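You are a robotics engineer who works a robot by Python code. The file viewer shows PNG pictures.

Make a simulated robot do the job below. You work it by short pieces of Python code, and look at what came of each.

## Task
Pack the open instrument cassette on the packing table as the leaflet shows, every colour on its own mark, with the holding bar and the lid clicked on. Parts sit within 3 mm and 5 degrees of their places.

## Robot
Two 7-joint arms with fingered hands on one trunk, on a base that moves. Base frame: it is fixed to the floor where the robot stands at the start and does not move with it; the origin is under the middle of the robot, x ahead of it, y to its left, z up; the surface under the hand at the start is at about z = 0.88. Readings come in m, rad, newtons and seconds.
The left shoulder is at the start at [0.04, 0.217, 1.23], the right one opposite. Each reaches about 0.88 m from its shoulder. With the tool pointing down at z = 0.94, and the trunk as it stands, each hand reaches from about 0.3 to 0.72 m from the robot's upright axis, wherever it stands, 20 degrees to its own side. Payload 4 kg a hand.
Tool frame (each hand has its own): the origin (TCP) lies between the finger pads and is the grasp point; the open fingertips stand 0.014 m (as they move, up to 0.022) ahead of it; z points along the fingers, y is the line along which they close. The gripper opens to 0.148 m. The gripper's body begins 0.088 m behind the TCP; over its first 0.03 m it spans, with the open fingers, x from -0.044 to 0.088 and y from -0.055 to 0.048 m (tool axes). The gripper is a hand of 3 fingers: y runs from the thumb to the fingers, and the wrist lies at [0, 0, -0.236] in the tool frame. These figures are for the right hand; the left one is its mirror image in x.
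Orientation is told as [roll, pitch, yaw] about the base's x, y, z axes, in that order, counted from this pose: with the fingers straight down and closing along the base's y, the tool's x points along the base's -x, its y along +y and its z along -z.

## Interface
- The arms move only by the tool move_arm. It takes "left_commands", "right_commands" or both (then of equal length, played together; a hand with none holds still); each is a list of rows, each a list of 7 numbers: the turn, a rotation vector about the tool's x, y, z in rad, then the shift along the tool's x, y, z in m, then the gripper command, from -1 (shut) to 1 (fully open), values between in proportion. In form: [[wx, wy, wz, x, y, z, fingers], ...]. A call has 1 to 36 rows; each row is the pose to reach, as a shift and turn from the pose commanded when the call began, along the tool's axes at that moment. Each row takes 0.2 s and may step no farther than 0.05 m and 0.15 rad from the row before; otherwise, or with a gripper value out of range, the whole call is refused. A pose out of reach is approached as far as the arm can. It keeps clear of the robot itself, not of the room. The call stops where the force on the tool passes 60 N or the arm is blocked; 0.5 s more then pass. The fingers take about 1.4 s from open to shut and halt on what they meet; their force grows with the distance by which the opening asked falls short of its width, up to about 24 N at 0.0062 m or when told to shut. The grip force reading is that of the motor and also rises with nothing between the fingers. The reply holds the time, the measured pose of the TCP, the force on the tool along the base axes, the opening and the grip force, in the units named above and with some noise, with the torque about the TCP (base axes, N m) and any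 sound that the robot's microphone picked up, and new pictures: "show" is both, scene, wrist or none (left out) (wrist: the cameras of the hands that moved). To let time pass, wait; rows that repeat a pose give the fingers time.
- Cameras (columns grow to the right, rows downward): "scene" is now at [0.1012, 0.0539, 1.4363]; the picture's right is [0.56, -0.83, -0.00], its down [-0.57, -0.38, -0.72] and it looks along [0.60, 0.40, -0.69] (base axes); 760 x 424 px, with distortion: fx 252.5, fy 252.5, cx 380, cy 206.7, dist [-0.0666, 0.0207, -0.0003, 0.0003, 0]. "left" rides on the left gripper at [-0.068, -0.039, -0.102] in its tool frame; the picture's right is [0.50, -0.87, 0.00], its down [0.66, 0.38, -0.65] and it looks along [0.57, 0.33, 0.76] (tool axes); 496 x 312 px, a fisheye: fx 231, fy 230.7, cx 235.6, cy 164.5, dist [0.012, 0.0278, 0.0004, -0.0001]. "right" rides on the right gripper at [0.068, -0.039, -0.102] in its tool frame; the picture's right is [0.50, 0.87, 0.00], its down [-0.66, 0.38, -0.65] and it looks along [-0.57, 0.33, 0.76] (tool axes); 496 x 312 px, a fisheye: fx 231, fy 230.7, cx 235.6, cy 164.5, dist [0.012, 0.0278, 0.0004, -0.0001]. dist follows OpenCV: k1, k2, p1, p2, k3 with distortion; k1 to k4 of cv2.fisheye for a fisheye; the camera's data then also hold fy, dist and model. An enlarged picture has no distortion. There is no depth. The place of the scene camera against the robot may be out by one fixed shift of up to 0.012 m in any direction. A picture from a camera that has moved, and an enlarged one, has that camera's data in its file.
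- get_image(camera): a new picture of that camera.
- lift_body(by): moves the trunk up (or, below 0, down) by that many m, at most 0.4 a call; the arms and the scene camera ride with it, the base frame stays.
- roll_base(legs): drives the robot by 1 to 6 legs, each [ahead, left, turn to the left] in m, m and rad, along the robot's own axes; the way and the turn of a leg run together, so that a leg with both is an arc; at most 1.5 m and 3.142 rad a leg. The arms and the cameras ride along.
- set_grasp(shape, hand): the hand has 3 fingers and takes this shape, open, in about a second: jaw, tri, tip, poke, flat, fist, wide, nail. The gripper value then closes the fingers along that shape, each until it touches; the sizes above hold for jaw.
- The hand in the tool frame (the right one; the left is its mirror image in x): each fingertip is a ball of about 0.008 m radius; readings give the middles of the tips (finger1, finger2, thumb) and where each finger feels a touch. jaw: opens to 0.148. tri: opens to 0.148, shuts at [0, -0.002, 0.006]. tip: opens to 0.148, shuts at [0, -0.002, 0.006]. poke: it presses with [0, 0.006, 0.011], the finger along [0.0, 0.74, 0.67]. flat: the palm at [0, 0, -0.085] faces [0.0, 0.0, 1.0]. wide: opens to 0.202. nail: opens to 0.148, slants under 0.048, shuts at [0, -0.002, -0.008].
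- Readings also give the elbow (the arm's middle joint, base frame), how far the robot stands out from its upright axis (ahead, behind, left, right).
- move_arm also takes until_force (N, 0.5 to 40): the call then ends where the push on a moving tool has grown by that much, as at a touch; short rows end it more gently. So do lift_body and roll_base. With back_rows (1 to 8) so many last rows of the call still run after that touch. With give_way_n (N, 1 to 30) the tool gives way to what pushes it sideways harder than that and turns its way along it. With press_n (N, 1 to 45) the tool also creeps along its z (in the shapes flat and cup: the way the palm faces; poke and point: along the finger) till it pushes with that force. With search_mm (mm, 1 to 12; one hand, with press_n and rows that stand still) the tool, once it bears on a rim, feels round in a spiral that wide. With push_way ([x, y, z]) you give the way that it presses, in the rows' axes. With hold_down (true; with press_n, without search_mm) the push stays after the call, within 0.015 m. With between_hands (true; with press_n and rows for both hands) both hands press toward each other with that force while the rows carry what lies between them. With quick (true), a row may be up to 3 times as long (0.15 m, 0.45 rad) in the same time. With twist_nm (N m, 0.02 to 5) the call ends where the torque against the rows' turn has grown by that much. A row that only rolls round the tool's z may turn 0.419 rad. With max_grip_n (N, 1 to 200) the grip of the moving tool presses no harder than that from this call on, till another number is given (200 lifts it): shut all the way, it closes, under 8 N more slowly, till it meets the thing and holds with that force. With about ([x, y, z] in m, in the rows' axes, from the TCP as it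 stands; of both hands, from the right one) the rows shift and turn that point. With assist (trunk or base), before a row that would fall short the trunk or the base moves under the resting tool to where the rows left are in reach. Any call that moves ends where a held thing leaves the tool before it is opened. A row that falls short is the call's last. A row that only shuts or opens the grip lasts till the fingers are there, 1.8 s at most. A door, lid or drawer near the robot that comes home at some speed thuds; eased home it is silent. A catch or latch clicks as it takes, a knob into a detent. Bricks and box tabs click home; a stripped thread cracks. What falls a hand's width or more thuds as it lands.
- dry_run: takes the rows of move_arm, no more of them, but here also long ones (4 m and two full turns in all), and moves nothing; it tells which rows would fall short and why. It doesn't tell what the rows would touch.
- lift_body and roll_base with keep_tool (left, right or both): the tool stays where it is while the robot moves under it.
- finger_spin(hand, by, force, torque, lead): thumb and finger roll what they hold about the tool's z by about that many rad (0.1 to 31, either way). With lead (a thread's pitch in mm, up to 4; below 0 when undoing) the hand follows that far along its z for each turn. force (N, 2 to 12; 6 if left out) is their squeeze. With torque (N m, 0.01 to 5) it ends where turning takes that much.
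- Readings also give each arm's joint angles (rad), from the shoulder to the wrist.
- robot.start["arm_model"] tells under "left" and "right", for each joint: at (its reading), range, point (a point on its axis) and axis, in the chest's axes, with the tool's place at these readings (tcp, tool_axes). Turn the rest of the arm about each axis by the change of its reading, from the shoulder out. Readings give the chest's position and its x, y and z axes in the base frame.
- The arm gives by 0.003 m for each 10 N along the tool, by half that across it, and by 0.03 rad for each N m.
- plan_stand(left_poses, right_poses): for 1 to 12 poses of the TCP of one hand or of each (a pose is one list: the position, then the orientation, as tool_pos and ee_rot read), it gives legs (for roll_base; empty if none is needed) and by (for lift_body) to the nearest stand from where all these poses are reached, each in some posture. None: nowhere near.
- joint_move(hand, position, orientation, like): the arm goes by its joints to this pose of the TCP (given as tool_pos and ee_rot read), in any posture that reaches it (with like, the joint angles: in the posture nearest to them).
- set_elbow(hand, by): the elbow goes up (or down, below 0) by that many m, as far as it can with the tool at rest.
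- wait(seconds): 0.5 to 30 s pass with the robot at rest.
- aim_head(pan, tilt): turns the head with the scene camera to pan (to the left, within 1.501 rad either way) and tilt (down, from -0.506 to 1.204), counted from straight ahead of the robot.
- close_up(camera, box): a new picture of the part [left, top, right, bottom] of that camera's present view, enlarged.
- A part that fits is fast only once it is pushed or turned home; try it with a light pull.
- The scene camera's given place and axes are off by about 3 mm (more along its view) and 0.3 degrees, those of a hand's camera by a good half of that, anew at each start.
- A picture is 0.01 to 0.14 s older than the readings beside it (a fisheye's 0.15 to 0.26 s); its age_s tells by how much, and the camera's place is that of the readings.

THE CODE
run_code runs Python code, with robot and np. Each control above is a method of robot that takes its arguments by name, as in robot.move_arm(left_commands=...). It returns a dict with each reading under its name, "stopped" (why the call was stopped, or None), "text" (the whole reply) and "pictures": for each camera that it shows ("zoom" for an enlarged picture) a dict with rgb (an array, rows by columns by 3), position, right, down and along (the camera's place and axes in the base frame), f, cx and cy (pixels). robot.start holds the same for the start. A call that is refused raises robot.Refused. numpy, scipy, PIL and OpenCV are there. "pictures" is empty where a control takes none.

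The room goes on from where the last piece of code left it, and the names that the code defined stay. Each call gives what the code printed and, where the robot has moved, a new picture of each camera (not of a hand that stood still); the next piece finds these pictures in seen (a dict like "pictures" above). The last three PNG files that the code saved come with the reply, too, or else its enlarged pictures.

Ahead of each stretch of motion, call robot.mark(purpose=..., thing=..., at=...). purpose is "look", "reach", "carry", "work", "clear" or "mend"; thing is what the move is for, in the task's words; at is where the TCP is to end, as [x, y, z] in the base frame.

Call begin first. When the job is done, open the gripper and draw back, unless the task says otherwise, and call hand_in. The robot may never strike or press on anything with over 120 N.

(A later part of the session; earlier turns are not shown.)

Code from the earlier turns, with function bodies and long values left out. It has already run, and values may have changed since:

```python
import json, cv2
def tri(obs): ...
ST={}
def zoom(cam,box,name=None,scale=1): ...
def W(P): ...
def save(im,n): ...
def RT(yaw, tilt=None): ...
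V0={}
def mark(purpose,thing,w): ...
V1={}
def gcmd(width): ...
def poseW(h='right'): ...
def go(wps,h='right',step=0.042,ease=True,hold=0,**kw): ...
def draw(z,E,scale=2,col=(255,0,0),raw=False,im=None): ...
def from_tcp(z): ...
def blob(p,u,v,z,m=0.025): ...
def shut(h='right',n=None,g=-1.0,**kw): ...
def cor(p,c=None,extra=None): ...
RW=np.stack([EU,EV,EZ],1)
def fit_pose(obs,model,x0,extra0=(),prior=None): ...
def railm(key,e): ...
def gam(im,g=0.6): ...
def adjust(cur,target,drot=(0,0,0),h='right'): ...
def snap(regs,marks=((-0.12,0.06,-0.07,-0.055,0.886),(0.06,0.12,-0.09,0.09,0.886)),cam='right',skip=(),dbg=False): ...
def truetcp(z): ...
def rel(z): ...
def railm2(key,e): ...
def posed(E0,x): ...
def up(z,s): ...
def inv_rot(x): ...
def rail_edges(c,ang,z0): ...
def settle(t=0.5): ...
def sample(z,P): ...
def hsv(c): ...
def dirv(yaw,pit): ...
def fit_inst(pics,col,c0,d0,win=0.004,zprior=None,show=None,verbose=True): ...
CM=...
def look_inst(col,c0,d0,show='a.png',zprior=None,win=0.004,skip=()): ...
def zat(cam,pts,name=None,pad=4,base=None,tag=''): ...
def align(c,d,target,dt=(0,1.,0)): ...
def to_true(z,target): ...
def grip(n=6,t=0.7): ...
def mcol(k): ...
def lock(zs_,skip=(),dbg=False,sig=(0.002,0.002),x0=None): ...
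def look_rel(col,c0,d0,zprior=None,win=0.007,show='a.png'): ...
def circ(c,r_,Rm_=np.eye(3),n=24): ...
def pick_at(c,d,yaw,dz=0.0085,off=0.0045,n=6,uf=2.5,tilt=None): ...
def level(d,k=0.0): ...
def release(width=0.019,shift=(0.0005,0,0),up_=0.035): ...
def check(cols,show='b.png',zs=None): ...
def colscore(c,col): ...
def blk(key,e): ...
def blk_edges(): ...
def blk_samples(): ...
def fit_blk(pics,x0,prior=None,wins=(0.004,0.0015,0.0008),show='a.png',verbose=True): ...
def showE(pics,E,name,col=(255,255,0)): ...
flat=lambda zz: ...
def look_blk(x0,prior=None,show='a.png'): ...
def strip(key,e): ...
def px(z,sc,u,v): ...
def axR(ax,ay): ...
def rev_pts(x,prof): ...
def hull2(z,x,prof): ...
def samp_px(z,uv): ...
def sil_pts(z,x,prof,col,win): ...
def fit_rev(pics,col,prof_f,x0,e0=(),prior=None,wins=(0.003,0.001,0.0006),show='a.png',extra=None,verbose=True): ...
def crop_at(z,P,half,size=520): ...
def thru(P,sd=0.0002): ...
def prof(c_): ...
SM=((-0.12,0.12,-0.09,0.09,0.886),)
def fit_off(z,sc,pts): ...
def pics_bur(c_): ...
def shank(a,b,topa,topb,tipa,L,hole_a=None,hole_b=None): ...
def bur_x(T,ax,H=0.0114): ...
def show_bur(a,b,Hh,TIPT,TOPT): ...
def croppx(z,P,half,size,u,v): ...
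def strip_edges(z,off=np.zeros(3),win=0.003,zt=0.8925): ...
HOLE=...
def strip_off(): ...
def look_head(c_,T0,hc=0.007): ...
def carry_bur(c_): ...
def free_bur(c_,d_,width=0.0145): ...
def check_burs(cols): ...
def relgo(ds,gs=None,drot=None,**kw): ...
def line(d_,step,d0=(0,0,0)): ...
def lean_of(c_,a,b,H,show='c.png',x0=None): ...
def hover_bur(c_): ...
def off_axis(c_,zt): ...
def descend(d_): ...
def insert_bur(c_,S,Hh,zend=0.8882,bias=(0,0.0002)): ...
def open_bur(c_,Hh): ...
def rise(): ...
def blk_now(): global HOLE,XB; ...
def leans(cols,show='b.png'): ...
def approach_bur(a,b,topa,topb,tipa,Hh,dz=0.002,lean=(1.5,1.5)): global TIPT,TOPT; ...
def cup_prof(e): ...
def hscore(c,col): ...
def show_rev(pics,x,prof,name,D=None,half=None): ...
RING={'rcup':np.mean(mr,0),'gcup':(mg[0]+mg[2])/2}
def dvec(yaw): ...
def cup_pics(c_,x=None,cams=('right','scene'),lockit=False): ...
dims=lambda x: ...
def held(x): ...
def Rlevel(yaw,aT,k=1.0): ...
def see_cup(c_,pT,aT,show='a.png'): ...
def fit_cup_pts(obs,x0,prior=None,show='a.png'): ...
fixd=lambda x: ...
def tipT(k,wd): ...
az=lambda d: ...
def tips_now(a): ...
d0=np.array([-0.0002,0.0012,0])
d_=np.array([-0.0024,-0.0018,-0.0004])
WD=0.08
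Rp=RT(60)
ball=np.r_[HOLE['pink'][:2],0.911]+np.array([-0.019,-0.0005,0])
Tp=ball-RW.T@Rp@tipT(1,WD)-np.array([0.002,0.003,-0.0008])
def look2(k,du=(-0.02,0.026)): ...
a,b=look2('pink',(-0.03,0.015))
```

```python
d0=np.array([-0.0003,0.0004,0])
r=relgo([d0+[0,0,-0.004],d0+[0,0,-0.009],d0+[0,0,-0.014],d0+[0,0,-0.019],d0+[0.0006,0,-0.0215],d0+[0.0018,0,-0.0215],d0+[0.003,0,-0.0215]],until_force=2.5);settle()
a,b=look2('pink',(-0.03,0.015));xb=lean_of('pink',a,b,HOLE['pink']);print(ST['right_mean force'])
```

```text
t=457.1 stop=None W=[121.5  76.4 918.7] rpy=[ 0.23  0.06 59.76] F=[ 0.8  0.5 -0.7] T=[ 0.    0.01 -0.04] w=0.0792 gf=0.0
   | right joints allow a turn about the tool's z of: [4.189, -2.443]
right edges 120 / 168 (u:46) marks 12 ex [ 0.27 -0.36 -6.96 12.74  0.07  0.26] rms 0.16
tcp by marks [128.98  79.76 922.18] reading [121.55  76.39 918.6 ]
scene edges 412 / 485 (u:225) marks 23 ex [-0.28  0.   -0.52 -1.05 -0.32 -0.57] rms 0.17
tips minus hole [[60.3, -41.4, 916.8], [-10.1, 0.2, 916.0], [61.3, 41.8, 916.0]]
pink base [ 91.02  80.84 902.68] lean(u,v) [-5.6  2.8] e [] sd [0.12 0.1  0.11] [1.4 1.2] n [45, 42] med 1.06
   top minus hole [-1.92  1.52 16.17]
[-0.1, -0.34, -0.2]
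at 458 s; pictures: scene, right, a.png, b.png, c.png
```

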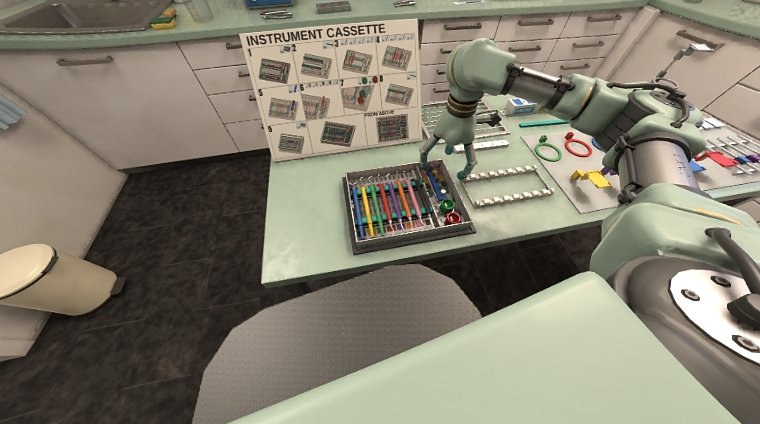

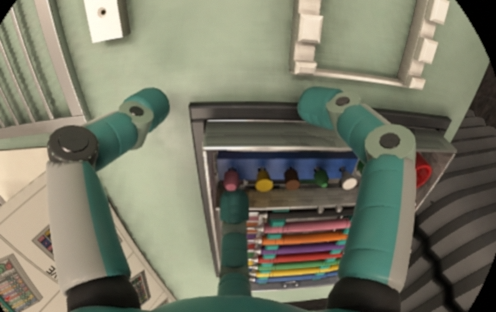

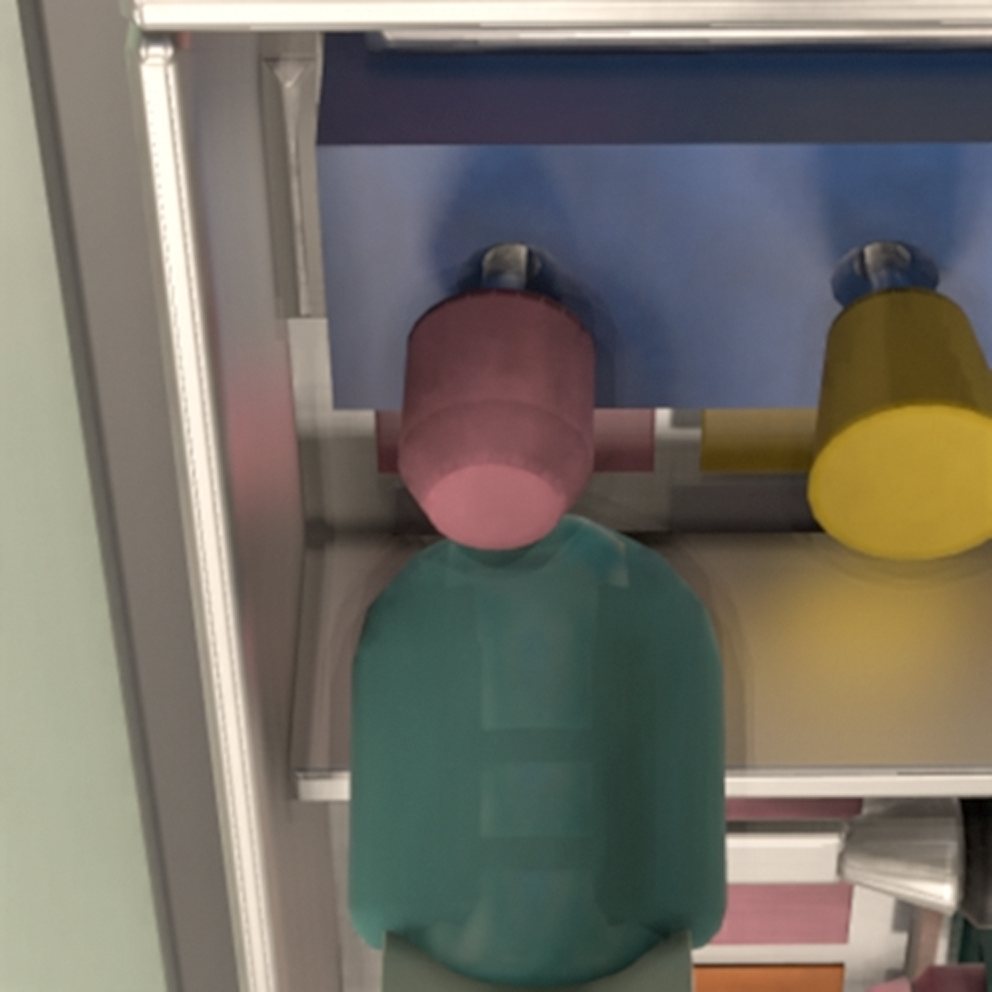

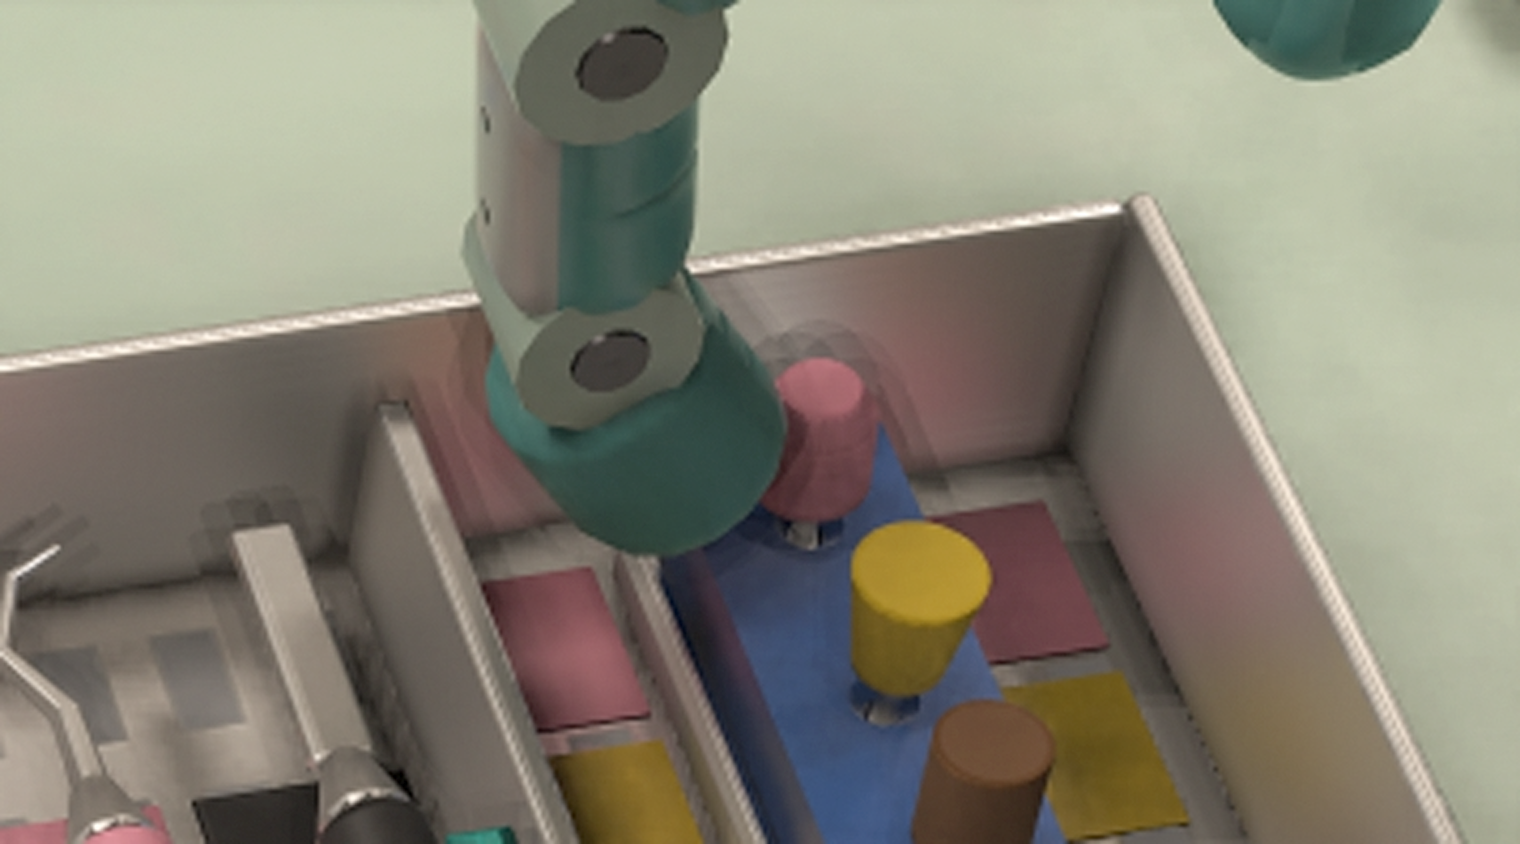

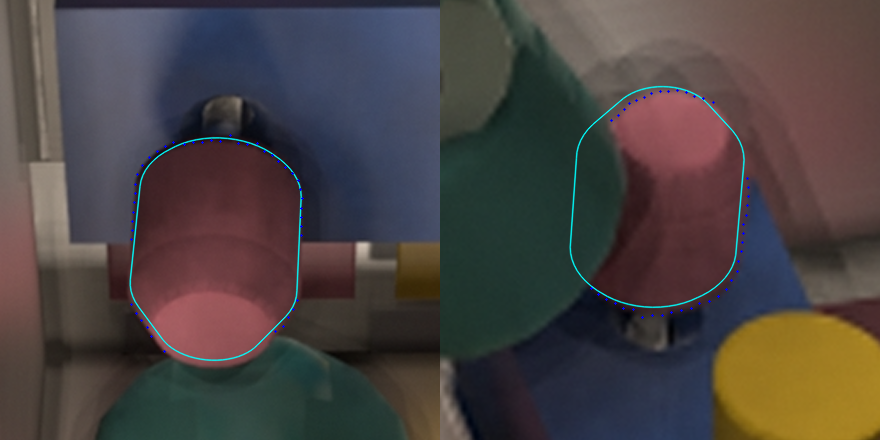

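```python
r=relgo([[0.0003,0.0011,0],[0.0011,0.0017,0],[0.0019,0.0019,0]],until_force=2.5);settle()
a,b=look2('pink',(-0.03,0.015))
H=HOLE['pink']
xx=fit_rev([b],'pink',lambda e:prof('pink'),np.r_[H[:2],0.9027,0,0],(),extra=thru(H-[0,0,0.0055],0.0003),prior=lambda x:[(x[2]-0.9027)/0.0001],show='c.png')
print('   top minus hole',np.round((xx[:3]+axR(xx[3],xx[4])[:,2]*0.0114-H)*1000,2),ST['right_mean force'])
```

```text
t=459.4 stop=None W=[124.2  79.9 916.7] rpy=[ 0.23  0.06 59.76] F=[0.4 0.8 0. ] T=[-0.   -0.01  0.01] w=0.0792 gf=0.1
   | right joints allow a turn about the tool's z of: [4.189, -2.443]
right edges 123 / 187 (u:39) marks 10 ex [-1.11  0.09 -6.49 10.27  0.03  0.2 ] rms 0.17
tcp by marks [131.61  82.83 921.79] reading [124.41  79.65 916.5 ]
scene edges 405 / 477 (u:227) marks 23 ex [-0.3  -0.13 -0.54 -1.26 -0.28 -0.54] rms 0.17
tips minus hole [[63.1, -38.4, 916.4], [-7.4, 3.2, 915.6], [64.0, 44.9, 915.6]]
pink base [ 92.41  80.12 902.7 ] lean(u,v) [3.3 1.4] e [] sd [0.12 0.13 0.1 ] [1.1 1.2] n [43] med 0.16
   top minus hole [ 1.23  0.51 16.23] [-0.43, 0.37, 0.04]
at 460 s; pictures: scene, right, a.png, b.png, c.png
```

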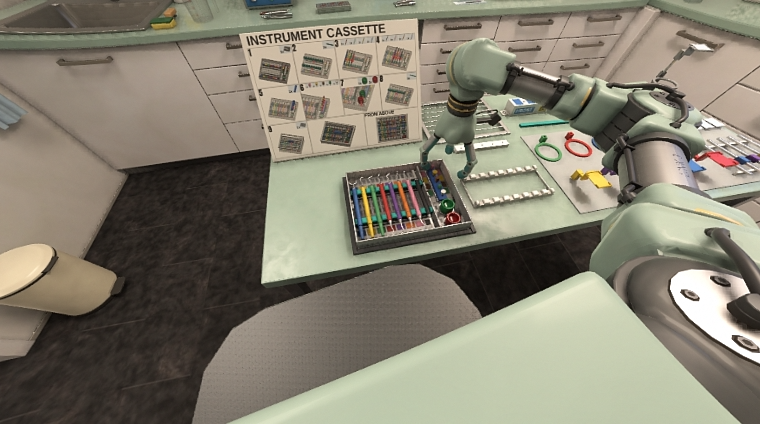

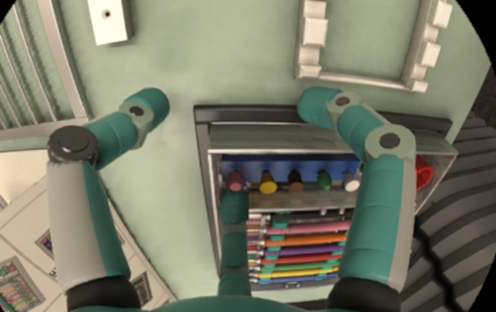

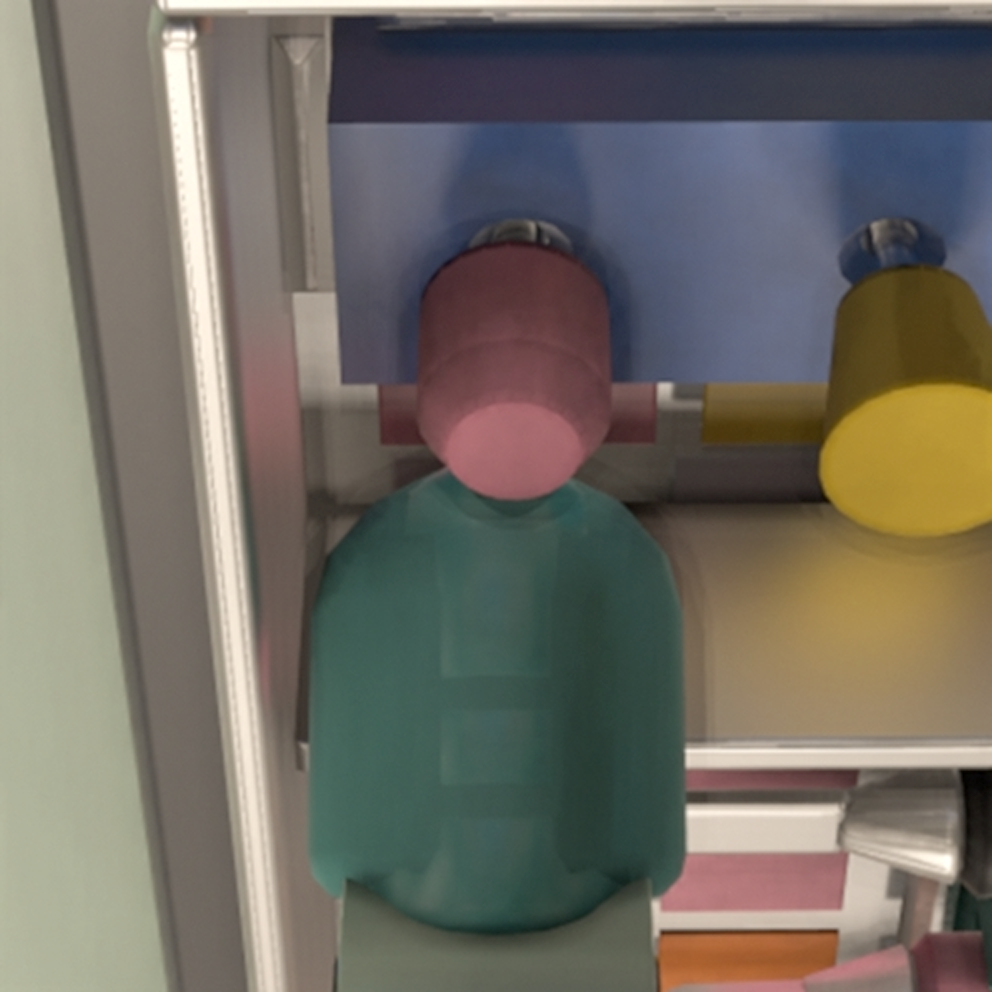

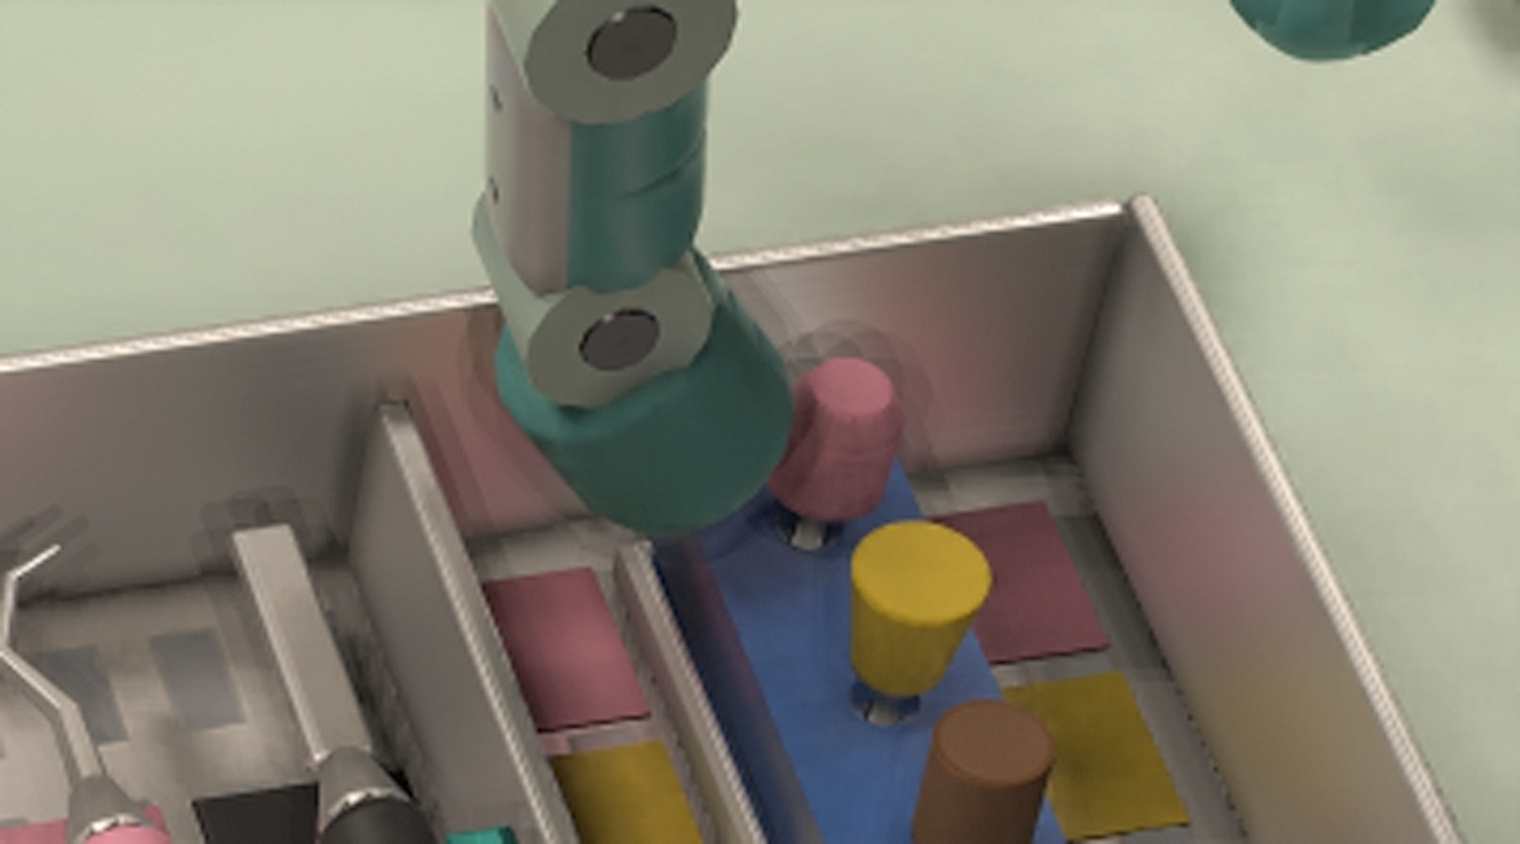

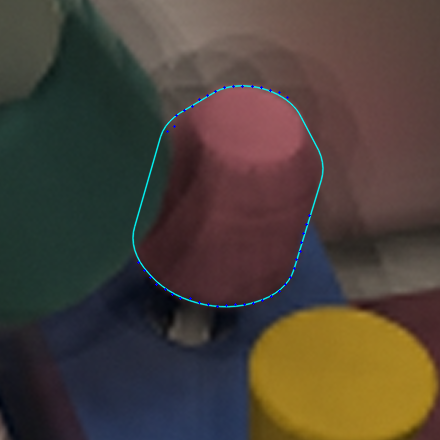

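```python
mark('clear','pink bur',poseW()[0]+[0.004,-0.004,0.06])
r=relgo([[-0.0012,-0.0004,0.0003],[-0.0025,-0.001,0.003],[-0.0025,-0.0012,0.011],[-0.002,-0.002,0.024],[0,-0.003,0.042],[0.004,-0.004,0.06]]);settle()
a,b=leans(['pink','yellow','brown','green','white'],show='b.png')
z=zoom('scene',[372,75,425,112],'c.png',2)
```

```text
t=461.8 stop=None W=[128.9  75.  978.5] rpy=[ 0.23  0.06 59.76] F=[1.  0.8 0.1] T=[0.01 0.02 0.01] w=0.0792 gf=0.1
   | right joints allow a turn about the tool's z of: [4.363, -2.618]
right edges 340 / 382 (u:168) marks 20 ex [ 0.5  -3.22  0.49 -7.67 -0.83  0.22] rms 0.18
tcp by marks [130.89  77.44 976.25] reading [129.03  75.29 978.5 ]
scene edges 406 / 484 (u:225) marks 24 ex [-0.15  0.22 -0.46 -0.69 -0.51 -0.27] rms 0.18
block [ 91.75  37.96 885.8 ] [ 0.    0.   -0.08] sd [0.04 0.06 0.06] [0.03 0.03 0.09] n [89, 152] med 0.18
right edges 339 / 383 (u:168) marks 20 ex [ 0.58 -3.19  0.42 -7.55 -1.12  0.16] rms 0.17
tcp by marks [130.92  77.4  976.31] reading [129.03  75.29 978.5 ]
scene edges 409 / 490 (u:229) marks 24 ex [-0.19  0.18 -0.5  -0.76 -0.43 -0.27] rms 0.18
pink base [ 92.5   80.15 902.83] lean(u,v) [3.5 0.7] e [] sd [0.07 0.05 0.09] [0.6 0.8] n [48, 57] med 0.33
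   top minus hole [ 1.38  0.32 16.41]
yellow base [ 91.92  58.59 903.02] lean(u,v) [-0.1 -0.2] e [] sd [0.08 0.07 0.08] [0.6 0.7] n [46, 70] med 0.27
   top minus hole [ 0.11 -0.41 16.61]
brown base [ 91.76  38.57 902.68] lean(u,v) [-0.1  3.5] e [] sd [0.07 0.07 0.08] [0.5 0.6] n [55, 70] med 0.47
   top minus hole [-0.    1.31 16.26]
green base [ 90.97  16.15 902.51] lean(u,v) [ 0.4 -1.6] e [] sd [0.1  0.1  0.07] [1. 1.] n [61, 70] med 0.37
   top minus hole [-0.68 -1.13 16.1 ]
at 462 s; pictures: scene, right, a.png, b.png, c.png
```

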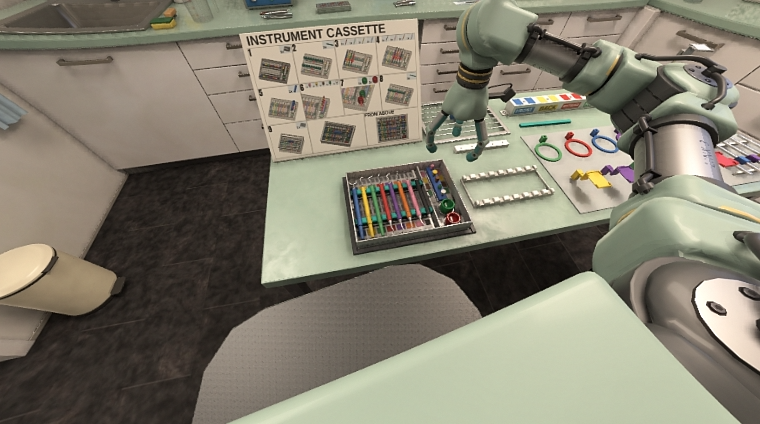

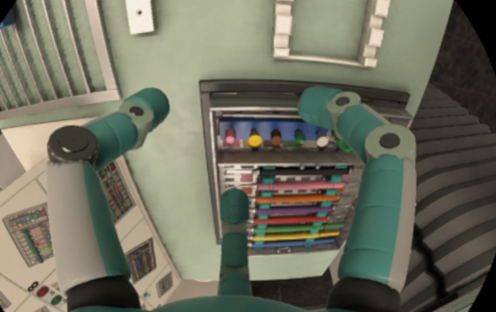

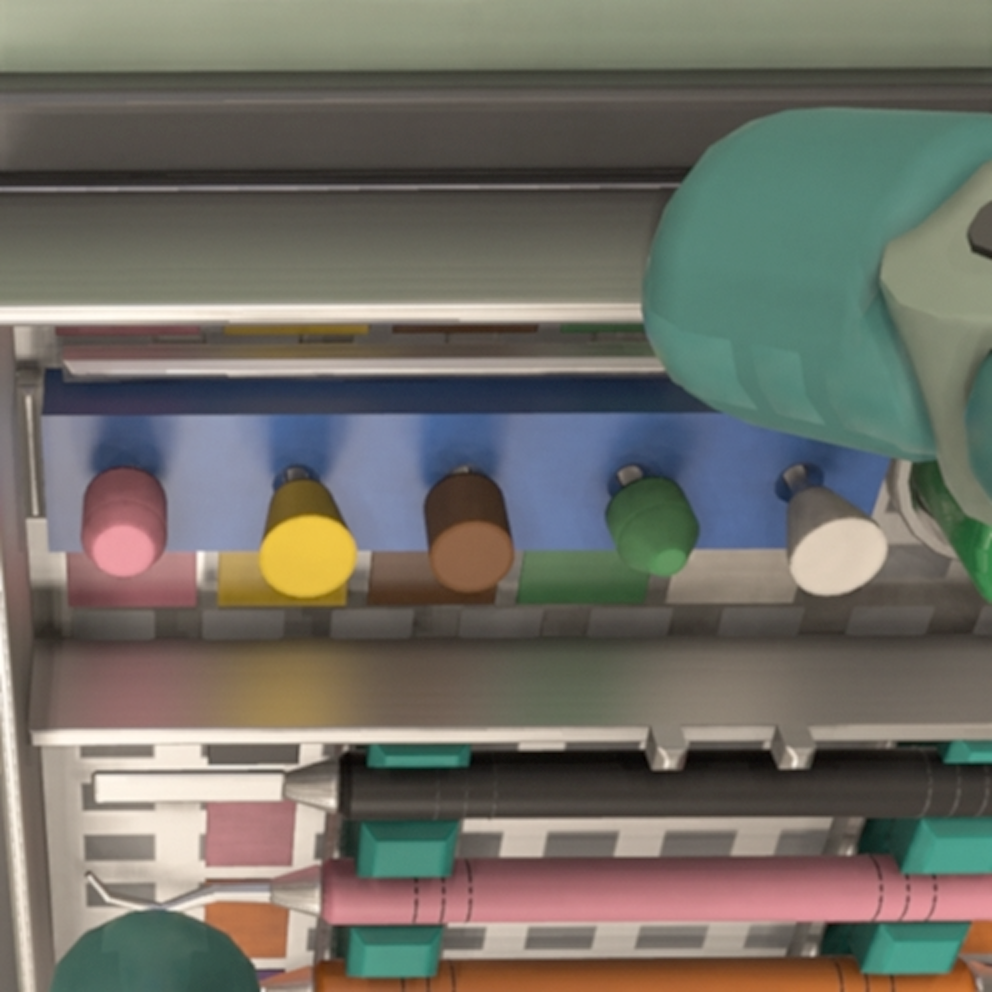

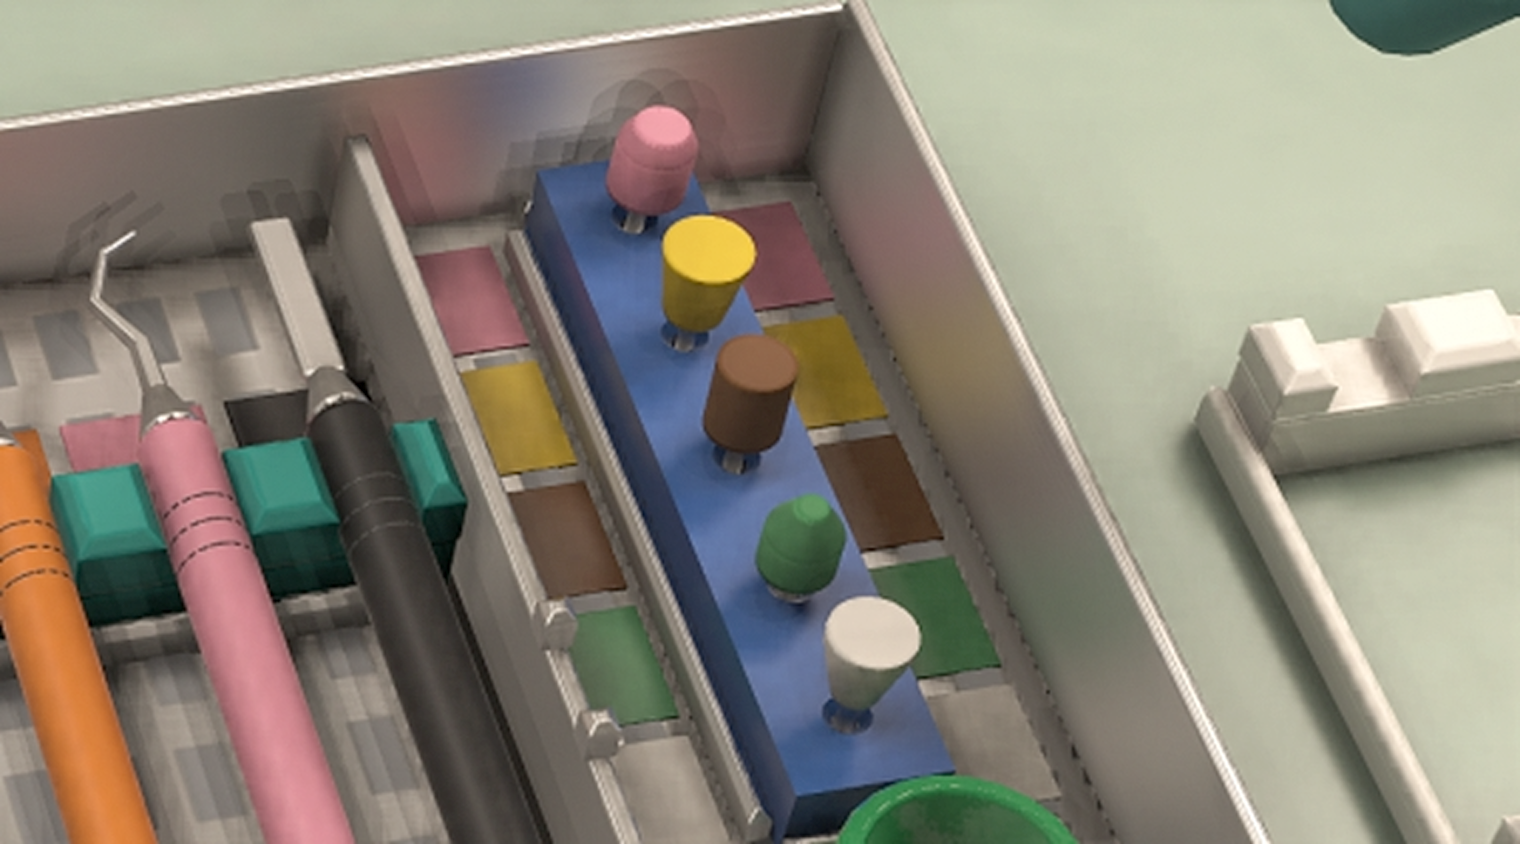

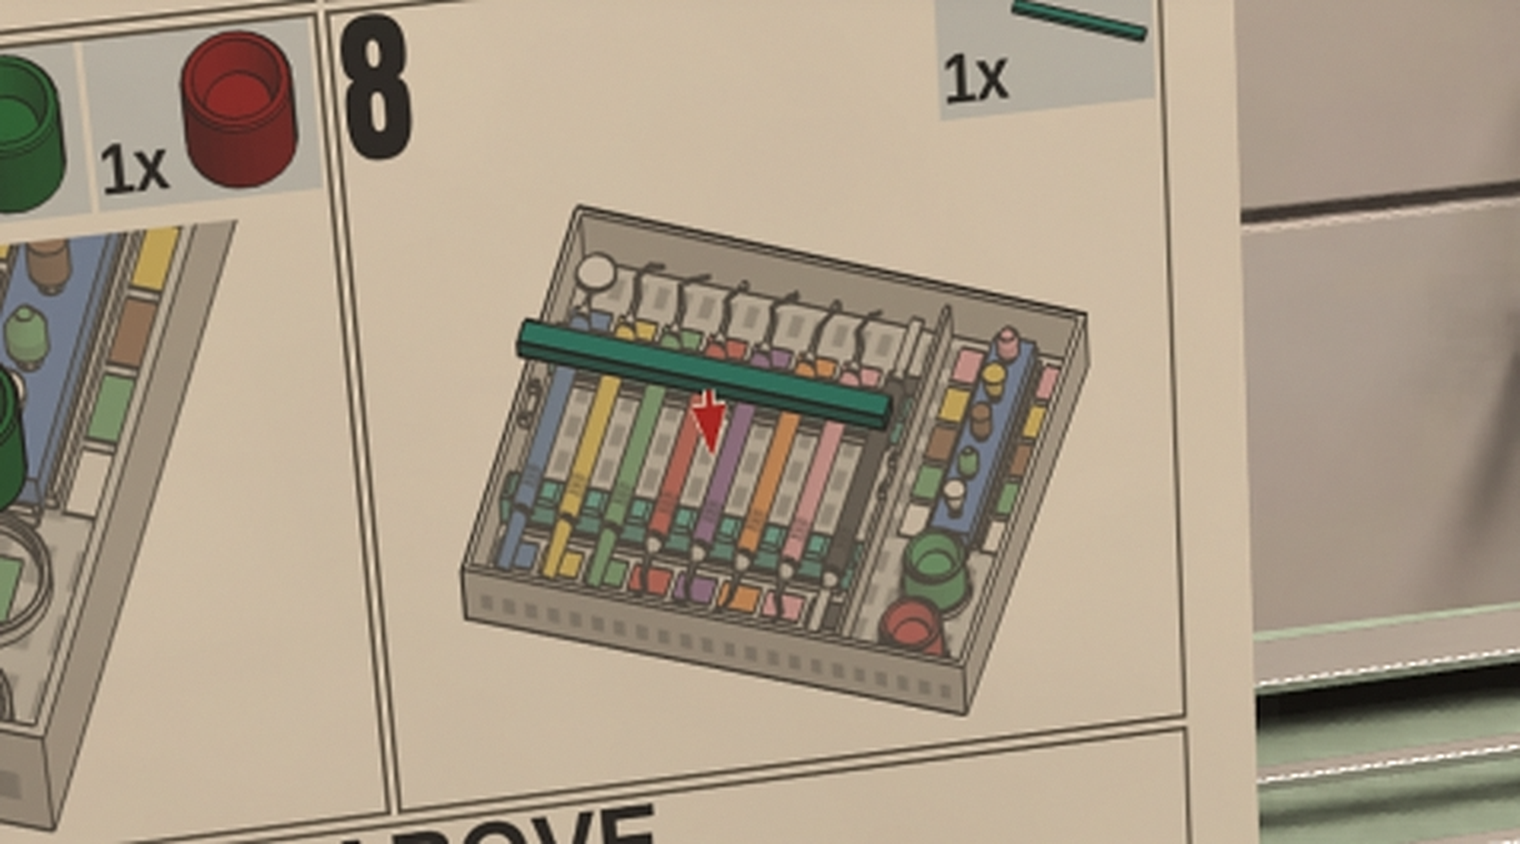

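```python
cs,pl,pr=snap([(0.07,0.113,-0.096,-0.016,0.886,0.912),(-0.128,-0.105,-0.016,0.016,0.895,0.917),(0.045,0.068,-0.016,0.016,0.895,0.917)],marks=SM,cam='scene')
E=[]
for k in RING: E+=circ(RING[k]+[0,0,0.0237],0.0147,n=40)
save(gam(draw(cs,E,2,col=(0,255,255)),0.8),'a.png')
hl,hr=snap([(-0.128,-0.105,-0.016,0.016,0.895,0.917),(0.045,0.068,-0.016,0.016,0.895,0.917)],marks=CM)
save(np.vstack([np.hstack([up(pl,1)[:,:],up(pr,1)[:,:]]),np.hstack([cv2.resize(hl['rgb'],(760,760)),cv2.resize(hr['rgb'],(760,760))])]),'b.png')
z=zoom('scene',[272,112,412,158],'c.png',2)
PEG=dict(pl=pl,pr=pr,hl=hl,hr=hr)
```

```text
scene edges 408 / 490 (u:226) marks 24 ex [-0.16  0.2  -0.48 -0.73 -0.5  -0.32] rms 0.18
right edges 343 / 383 (u:169) marks 20 ex [ 0.51 -3.25  0.49 -7.77 -0.85  0.24] rms 0.17
tcp by marks [130.9   77.44 976.24] reading [129.03  75.29 978.5 ]
at 462 s; pictures: a.png, b.png, c.png
```

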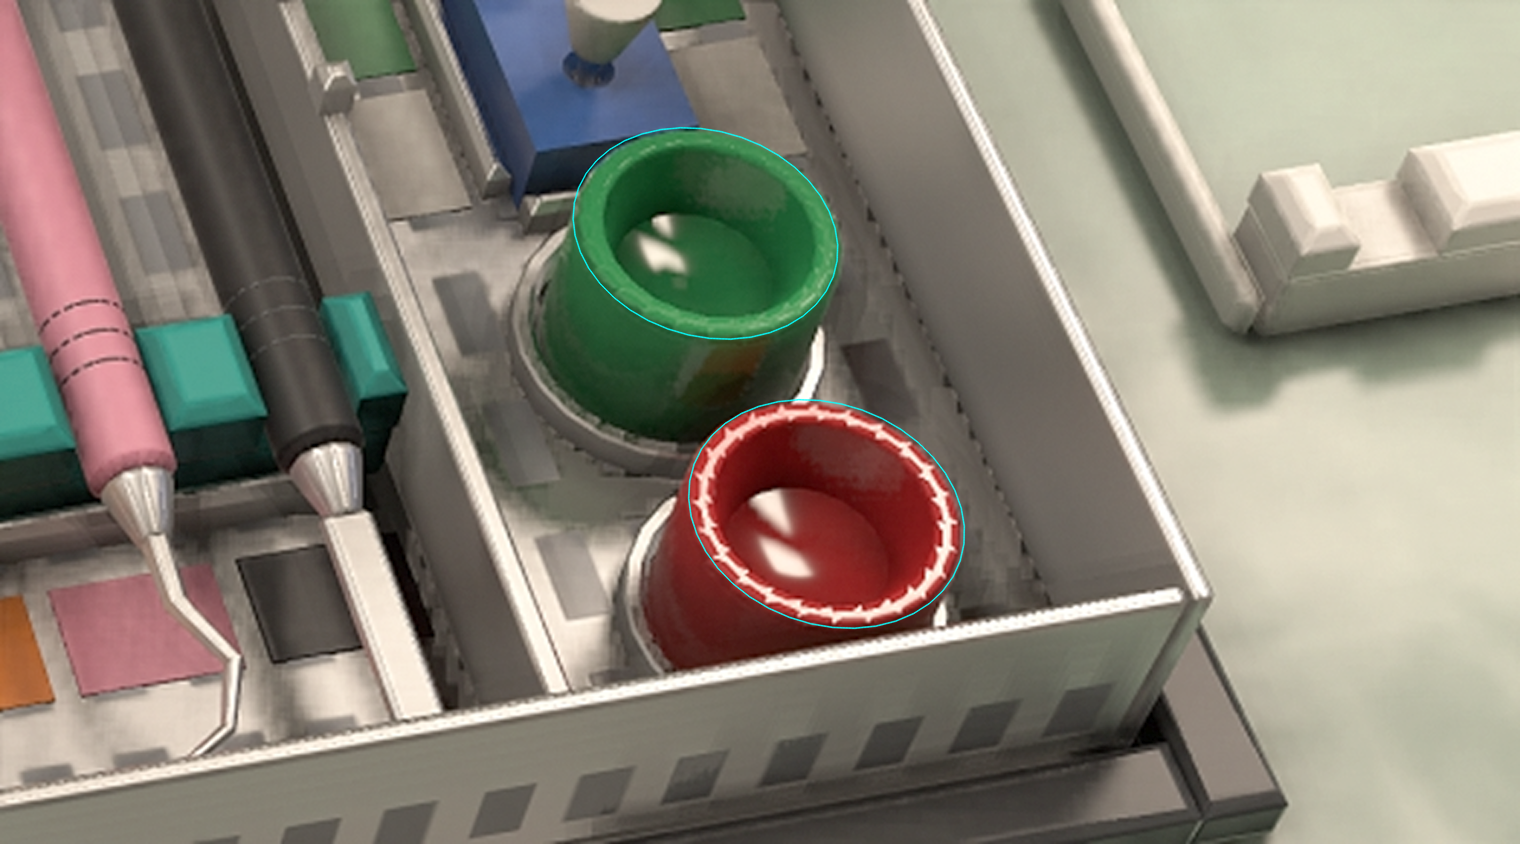

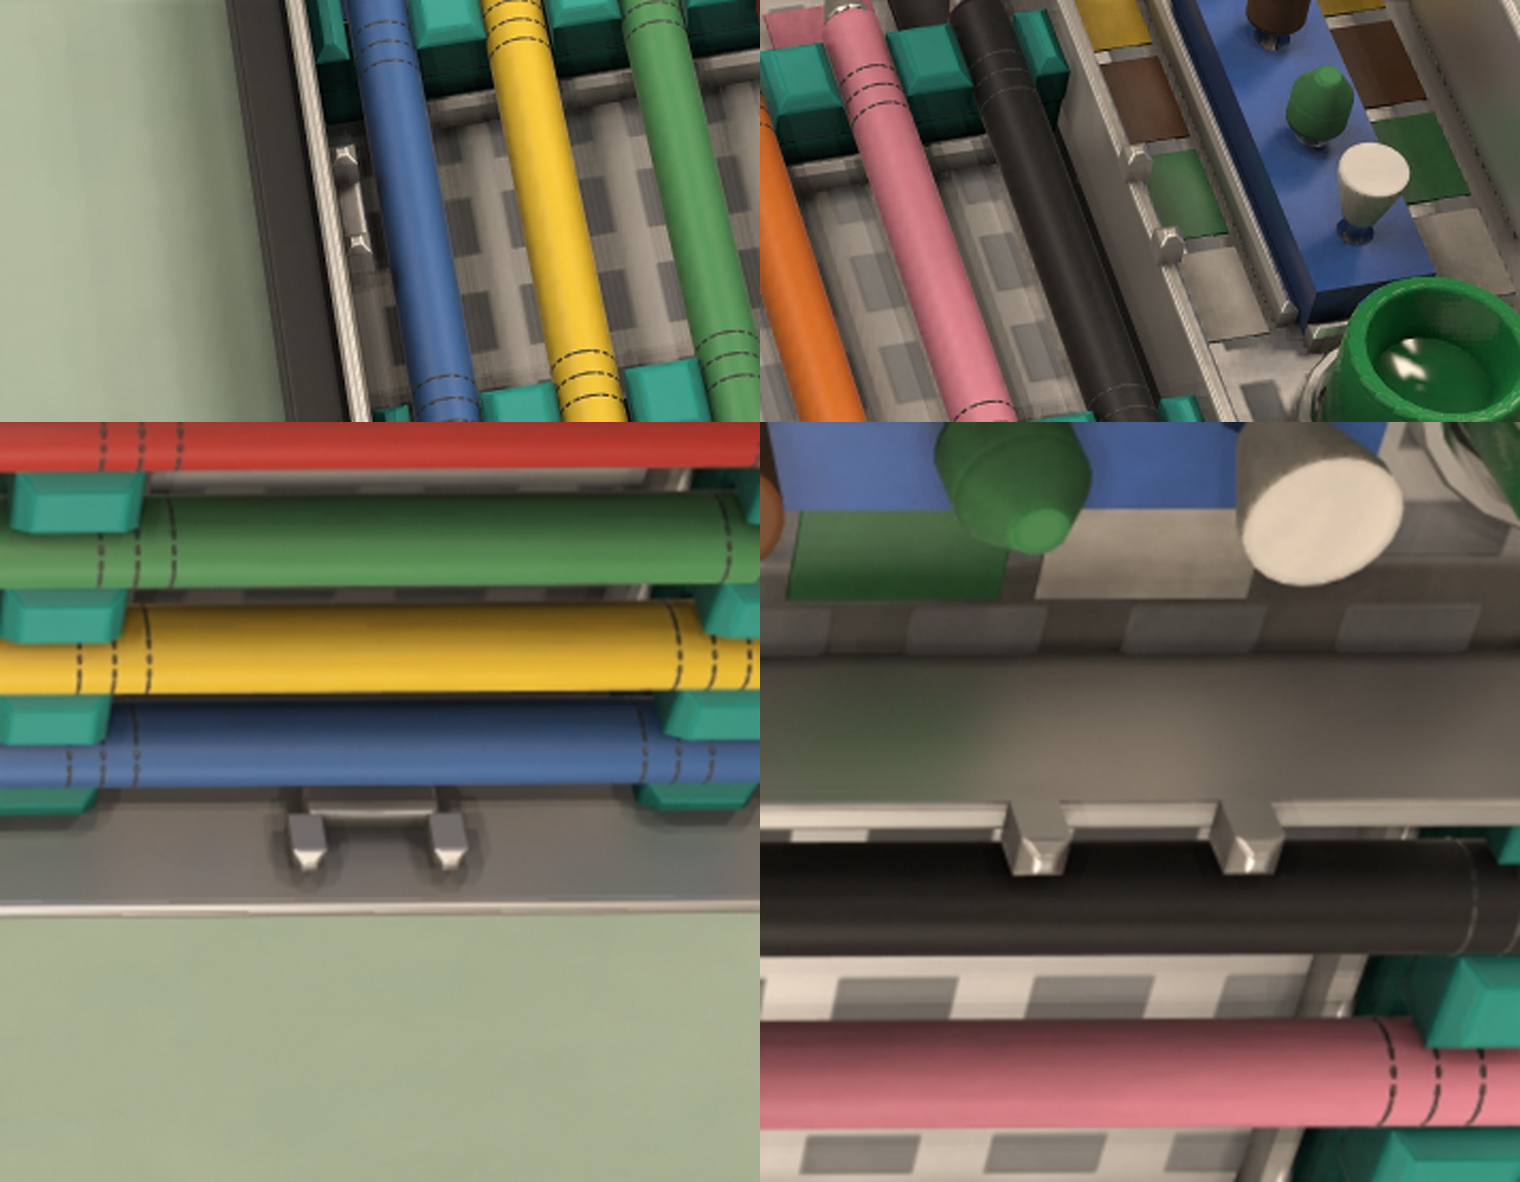

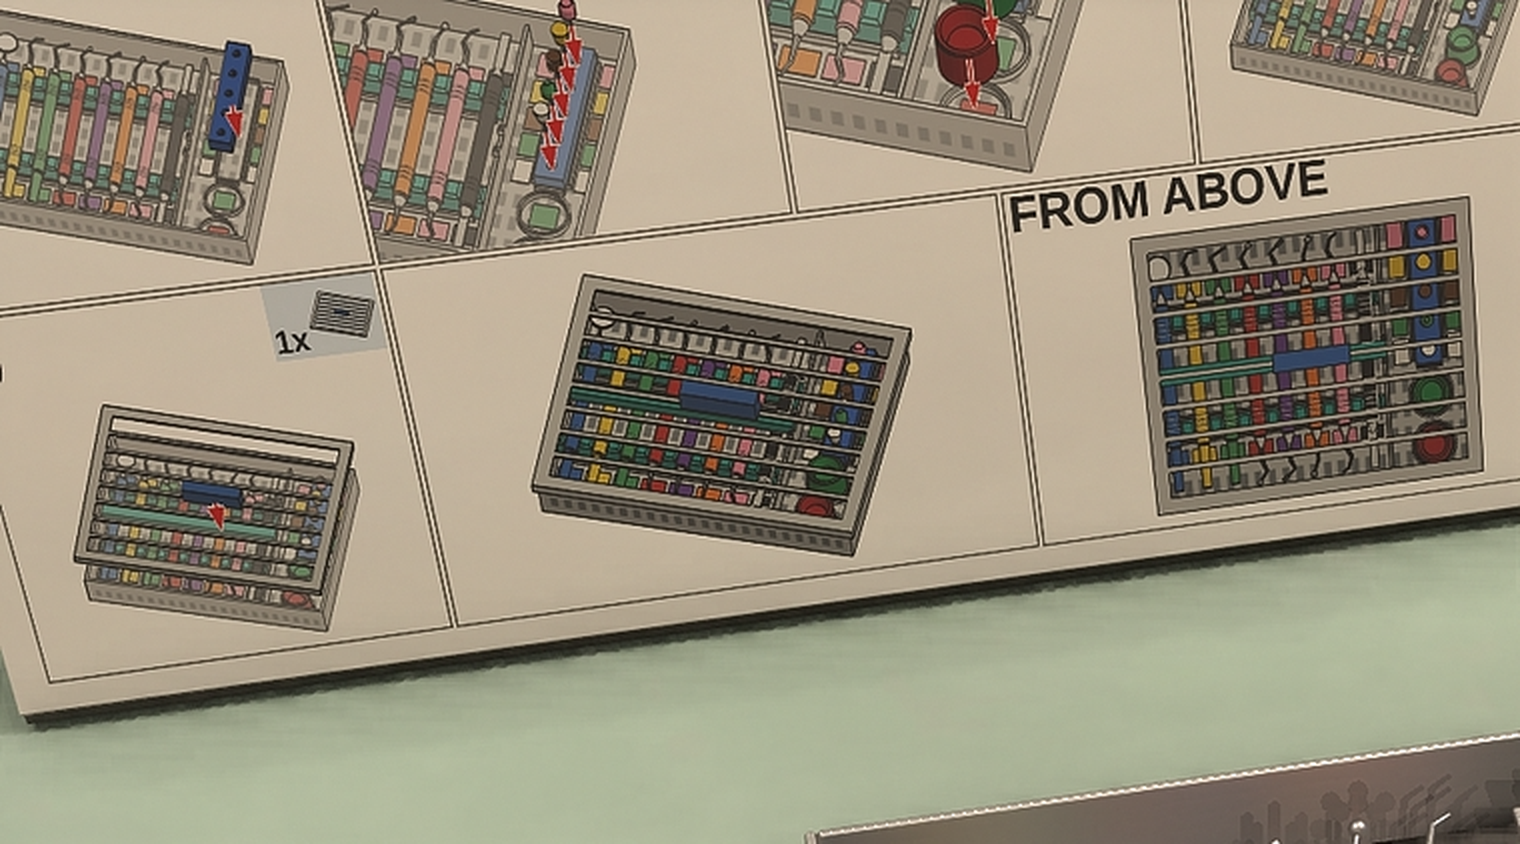

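```python
zb1,zl1=snap([(0.41,0.63,0.19,0.24,0.881,0.895),(0.11,0.40,0.17,0.41,0.881,0.91)],marks=SM,cam='scene')
save(gam(up(zb1,2),0.8),'a.png');save(gam(up(zl1,2),0.8),'b.png')
print([k for k in V0],[k for k in V1])
ims=[up(V0[k],1) for k in V0 if k[0] in('bar','lid')]
ims=[cv2.resize(i,(int(i.shape[1]*422/i.shape[0]),422)) for i in ims]
Wm=max(i.shape[1] for i in ims)
ims=[np.pad(i,((0,0),(0,Wm-i.shape[1]),(0,0))) for i in ims]
while len(ims)%2: ims.append(np.zeros_like(ims[0]))
save(np.vstack([np.hstack(ims[i:i+2]) for i in range(0,len(ims),2)]),'c.png')
s=760/496
for nm,o in [('L far',[px(pl,1,346,153),px(hl,s,309,868-422)]),('L near',[px(pl,1,360,241),px(hl,s,449,867-422)]),('R far',[px(pr,1,1140-760,154),px(hr,s,1041-760,870-422)]),('R near',[px(pr,1,1172-760,238),px(hr,s,1250-760,870-422)])]:
    X,e=tri(o);print(nm,np.round(W(X)*1000,2),e)
```

```text
scene edges 408 / 487 (u:227) marks 24 ex [-0.24  0.15 -0.44 -0.82 -0.35 -0.37] rms 0.18
[('cas', 'scene'), ('cas', 'right'), ('left', 'scene'), ('left', 'right'), ('rb', 'scene'), ('rb', 'right'), ('rack', 'scene'), ('rack', 'right'), ('burs', 'scene'), ('burs', 'right'), ('lid', 'scene'), ('bar', 'scene'), ('yel', 'scene'), ('cups', 'scene'), ('cups', 'right')] [('cas', 'scene'), ('left', 'scene'), ('rb', 'scene'), ('rack', 'scene'), ('burs', 'scene'), ('lid', 'scene'), ('cups', 'scene'), ('cas', 'right')]
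L far [-118.95    8.19  912.51] [0.0005, 0.0005]
L near [-119.02   -8.64  912.49] [0.0005, 0.0005]
R far [ 56.96   8.24 911.55] [0.0005, 0.0005]
R near [ 56.78  -8.65 911.34] [0.0007, 0.0007]
at 462 s; pictures: a.png, b.png, c.png
```

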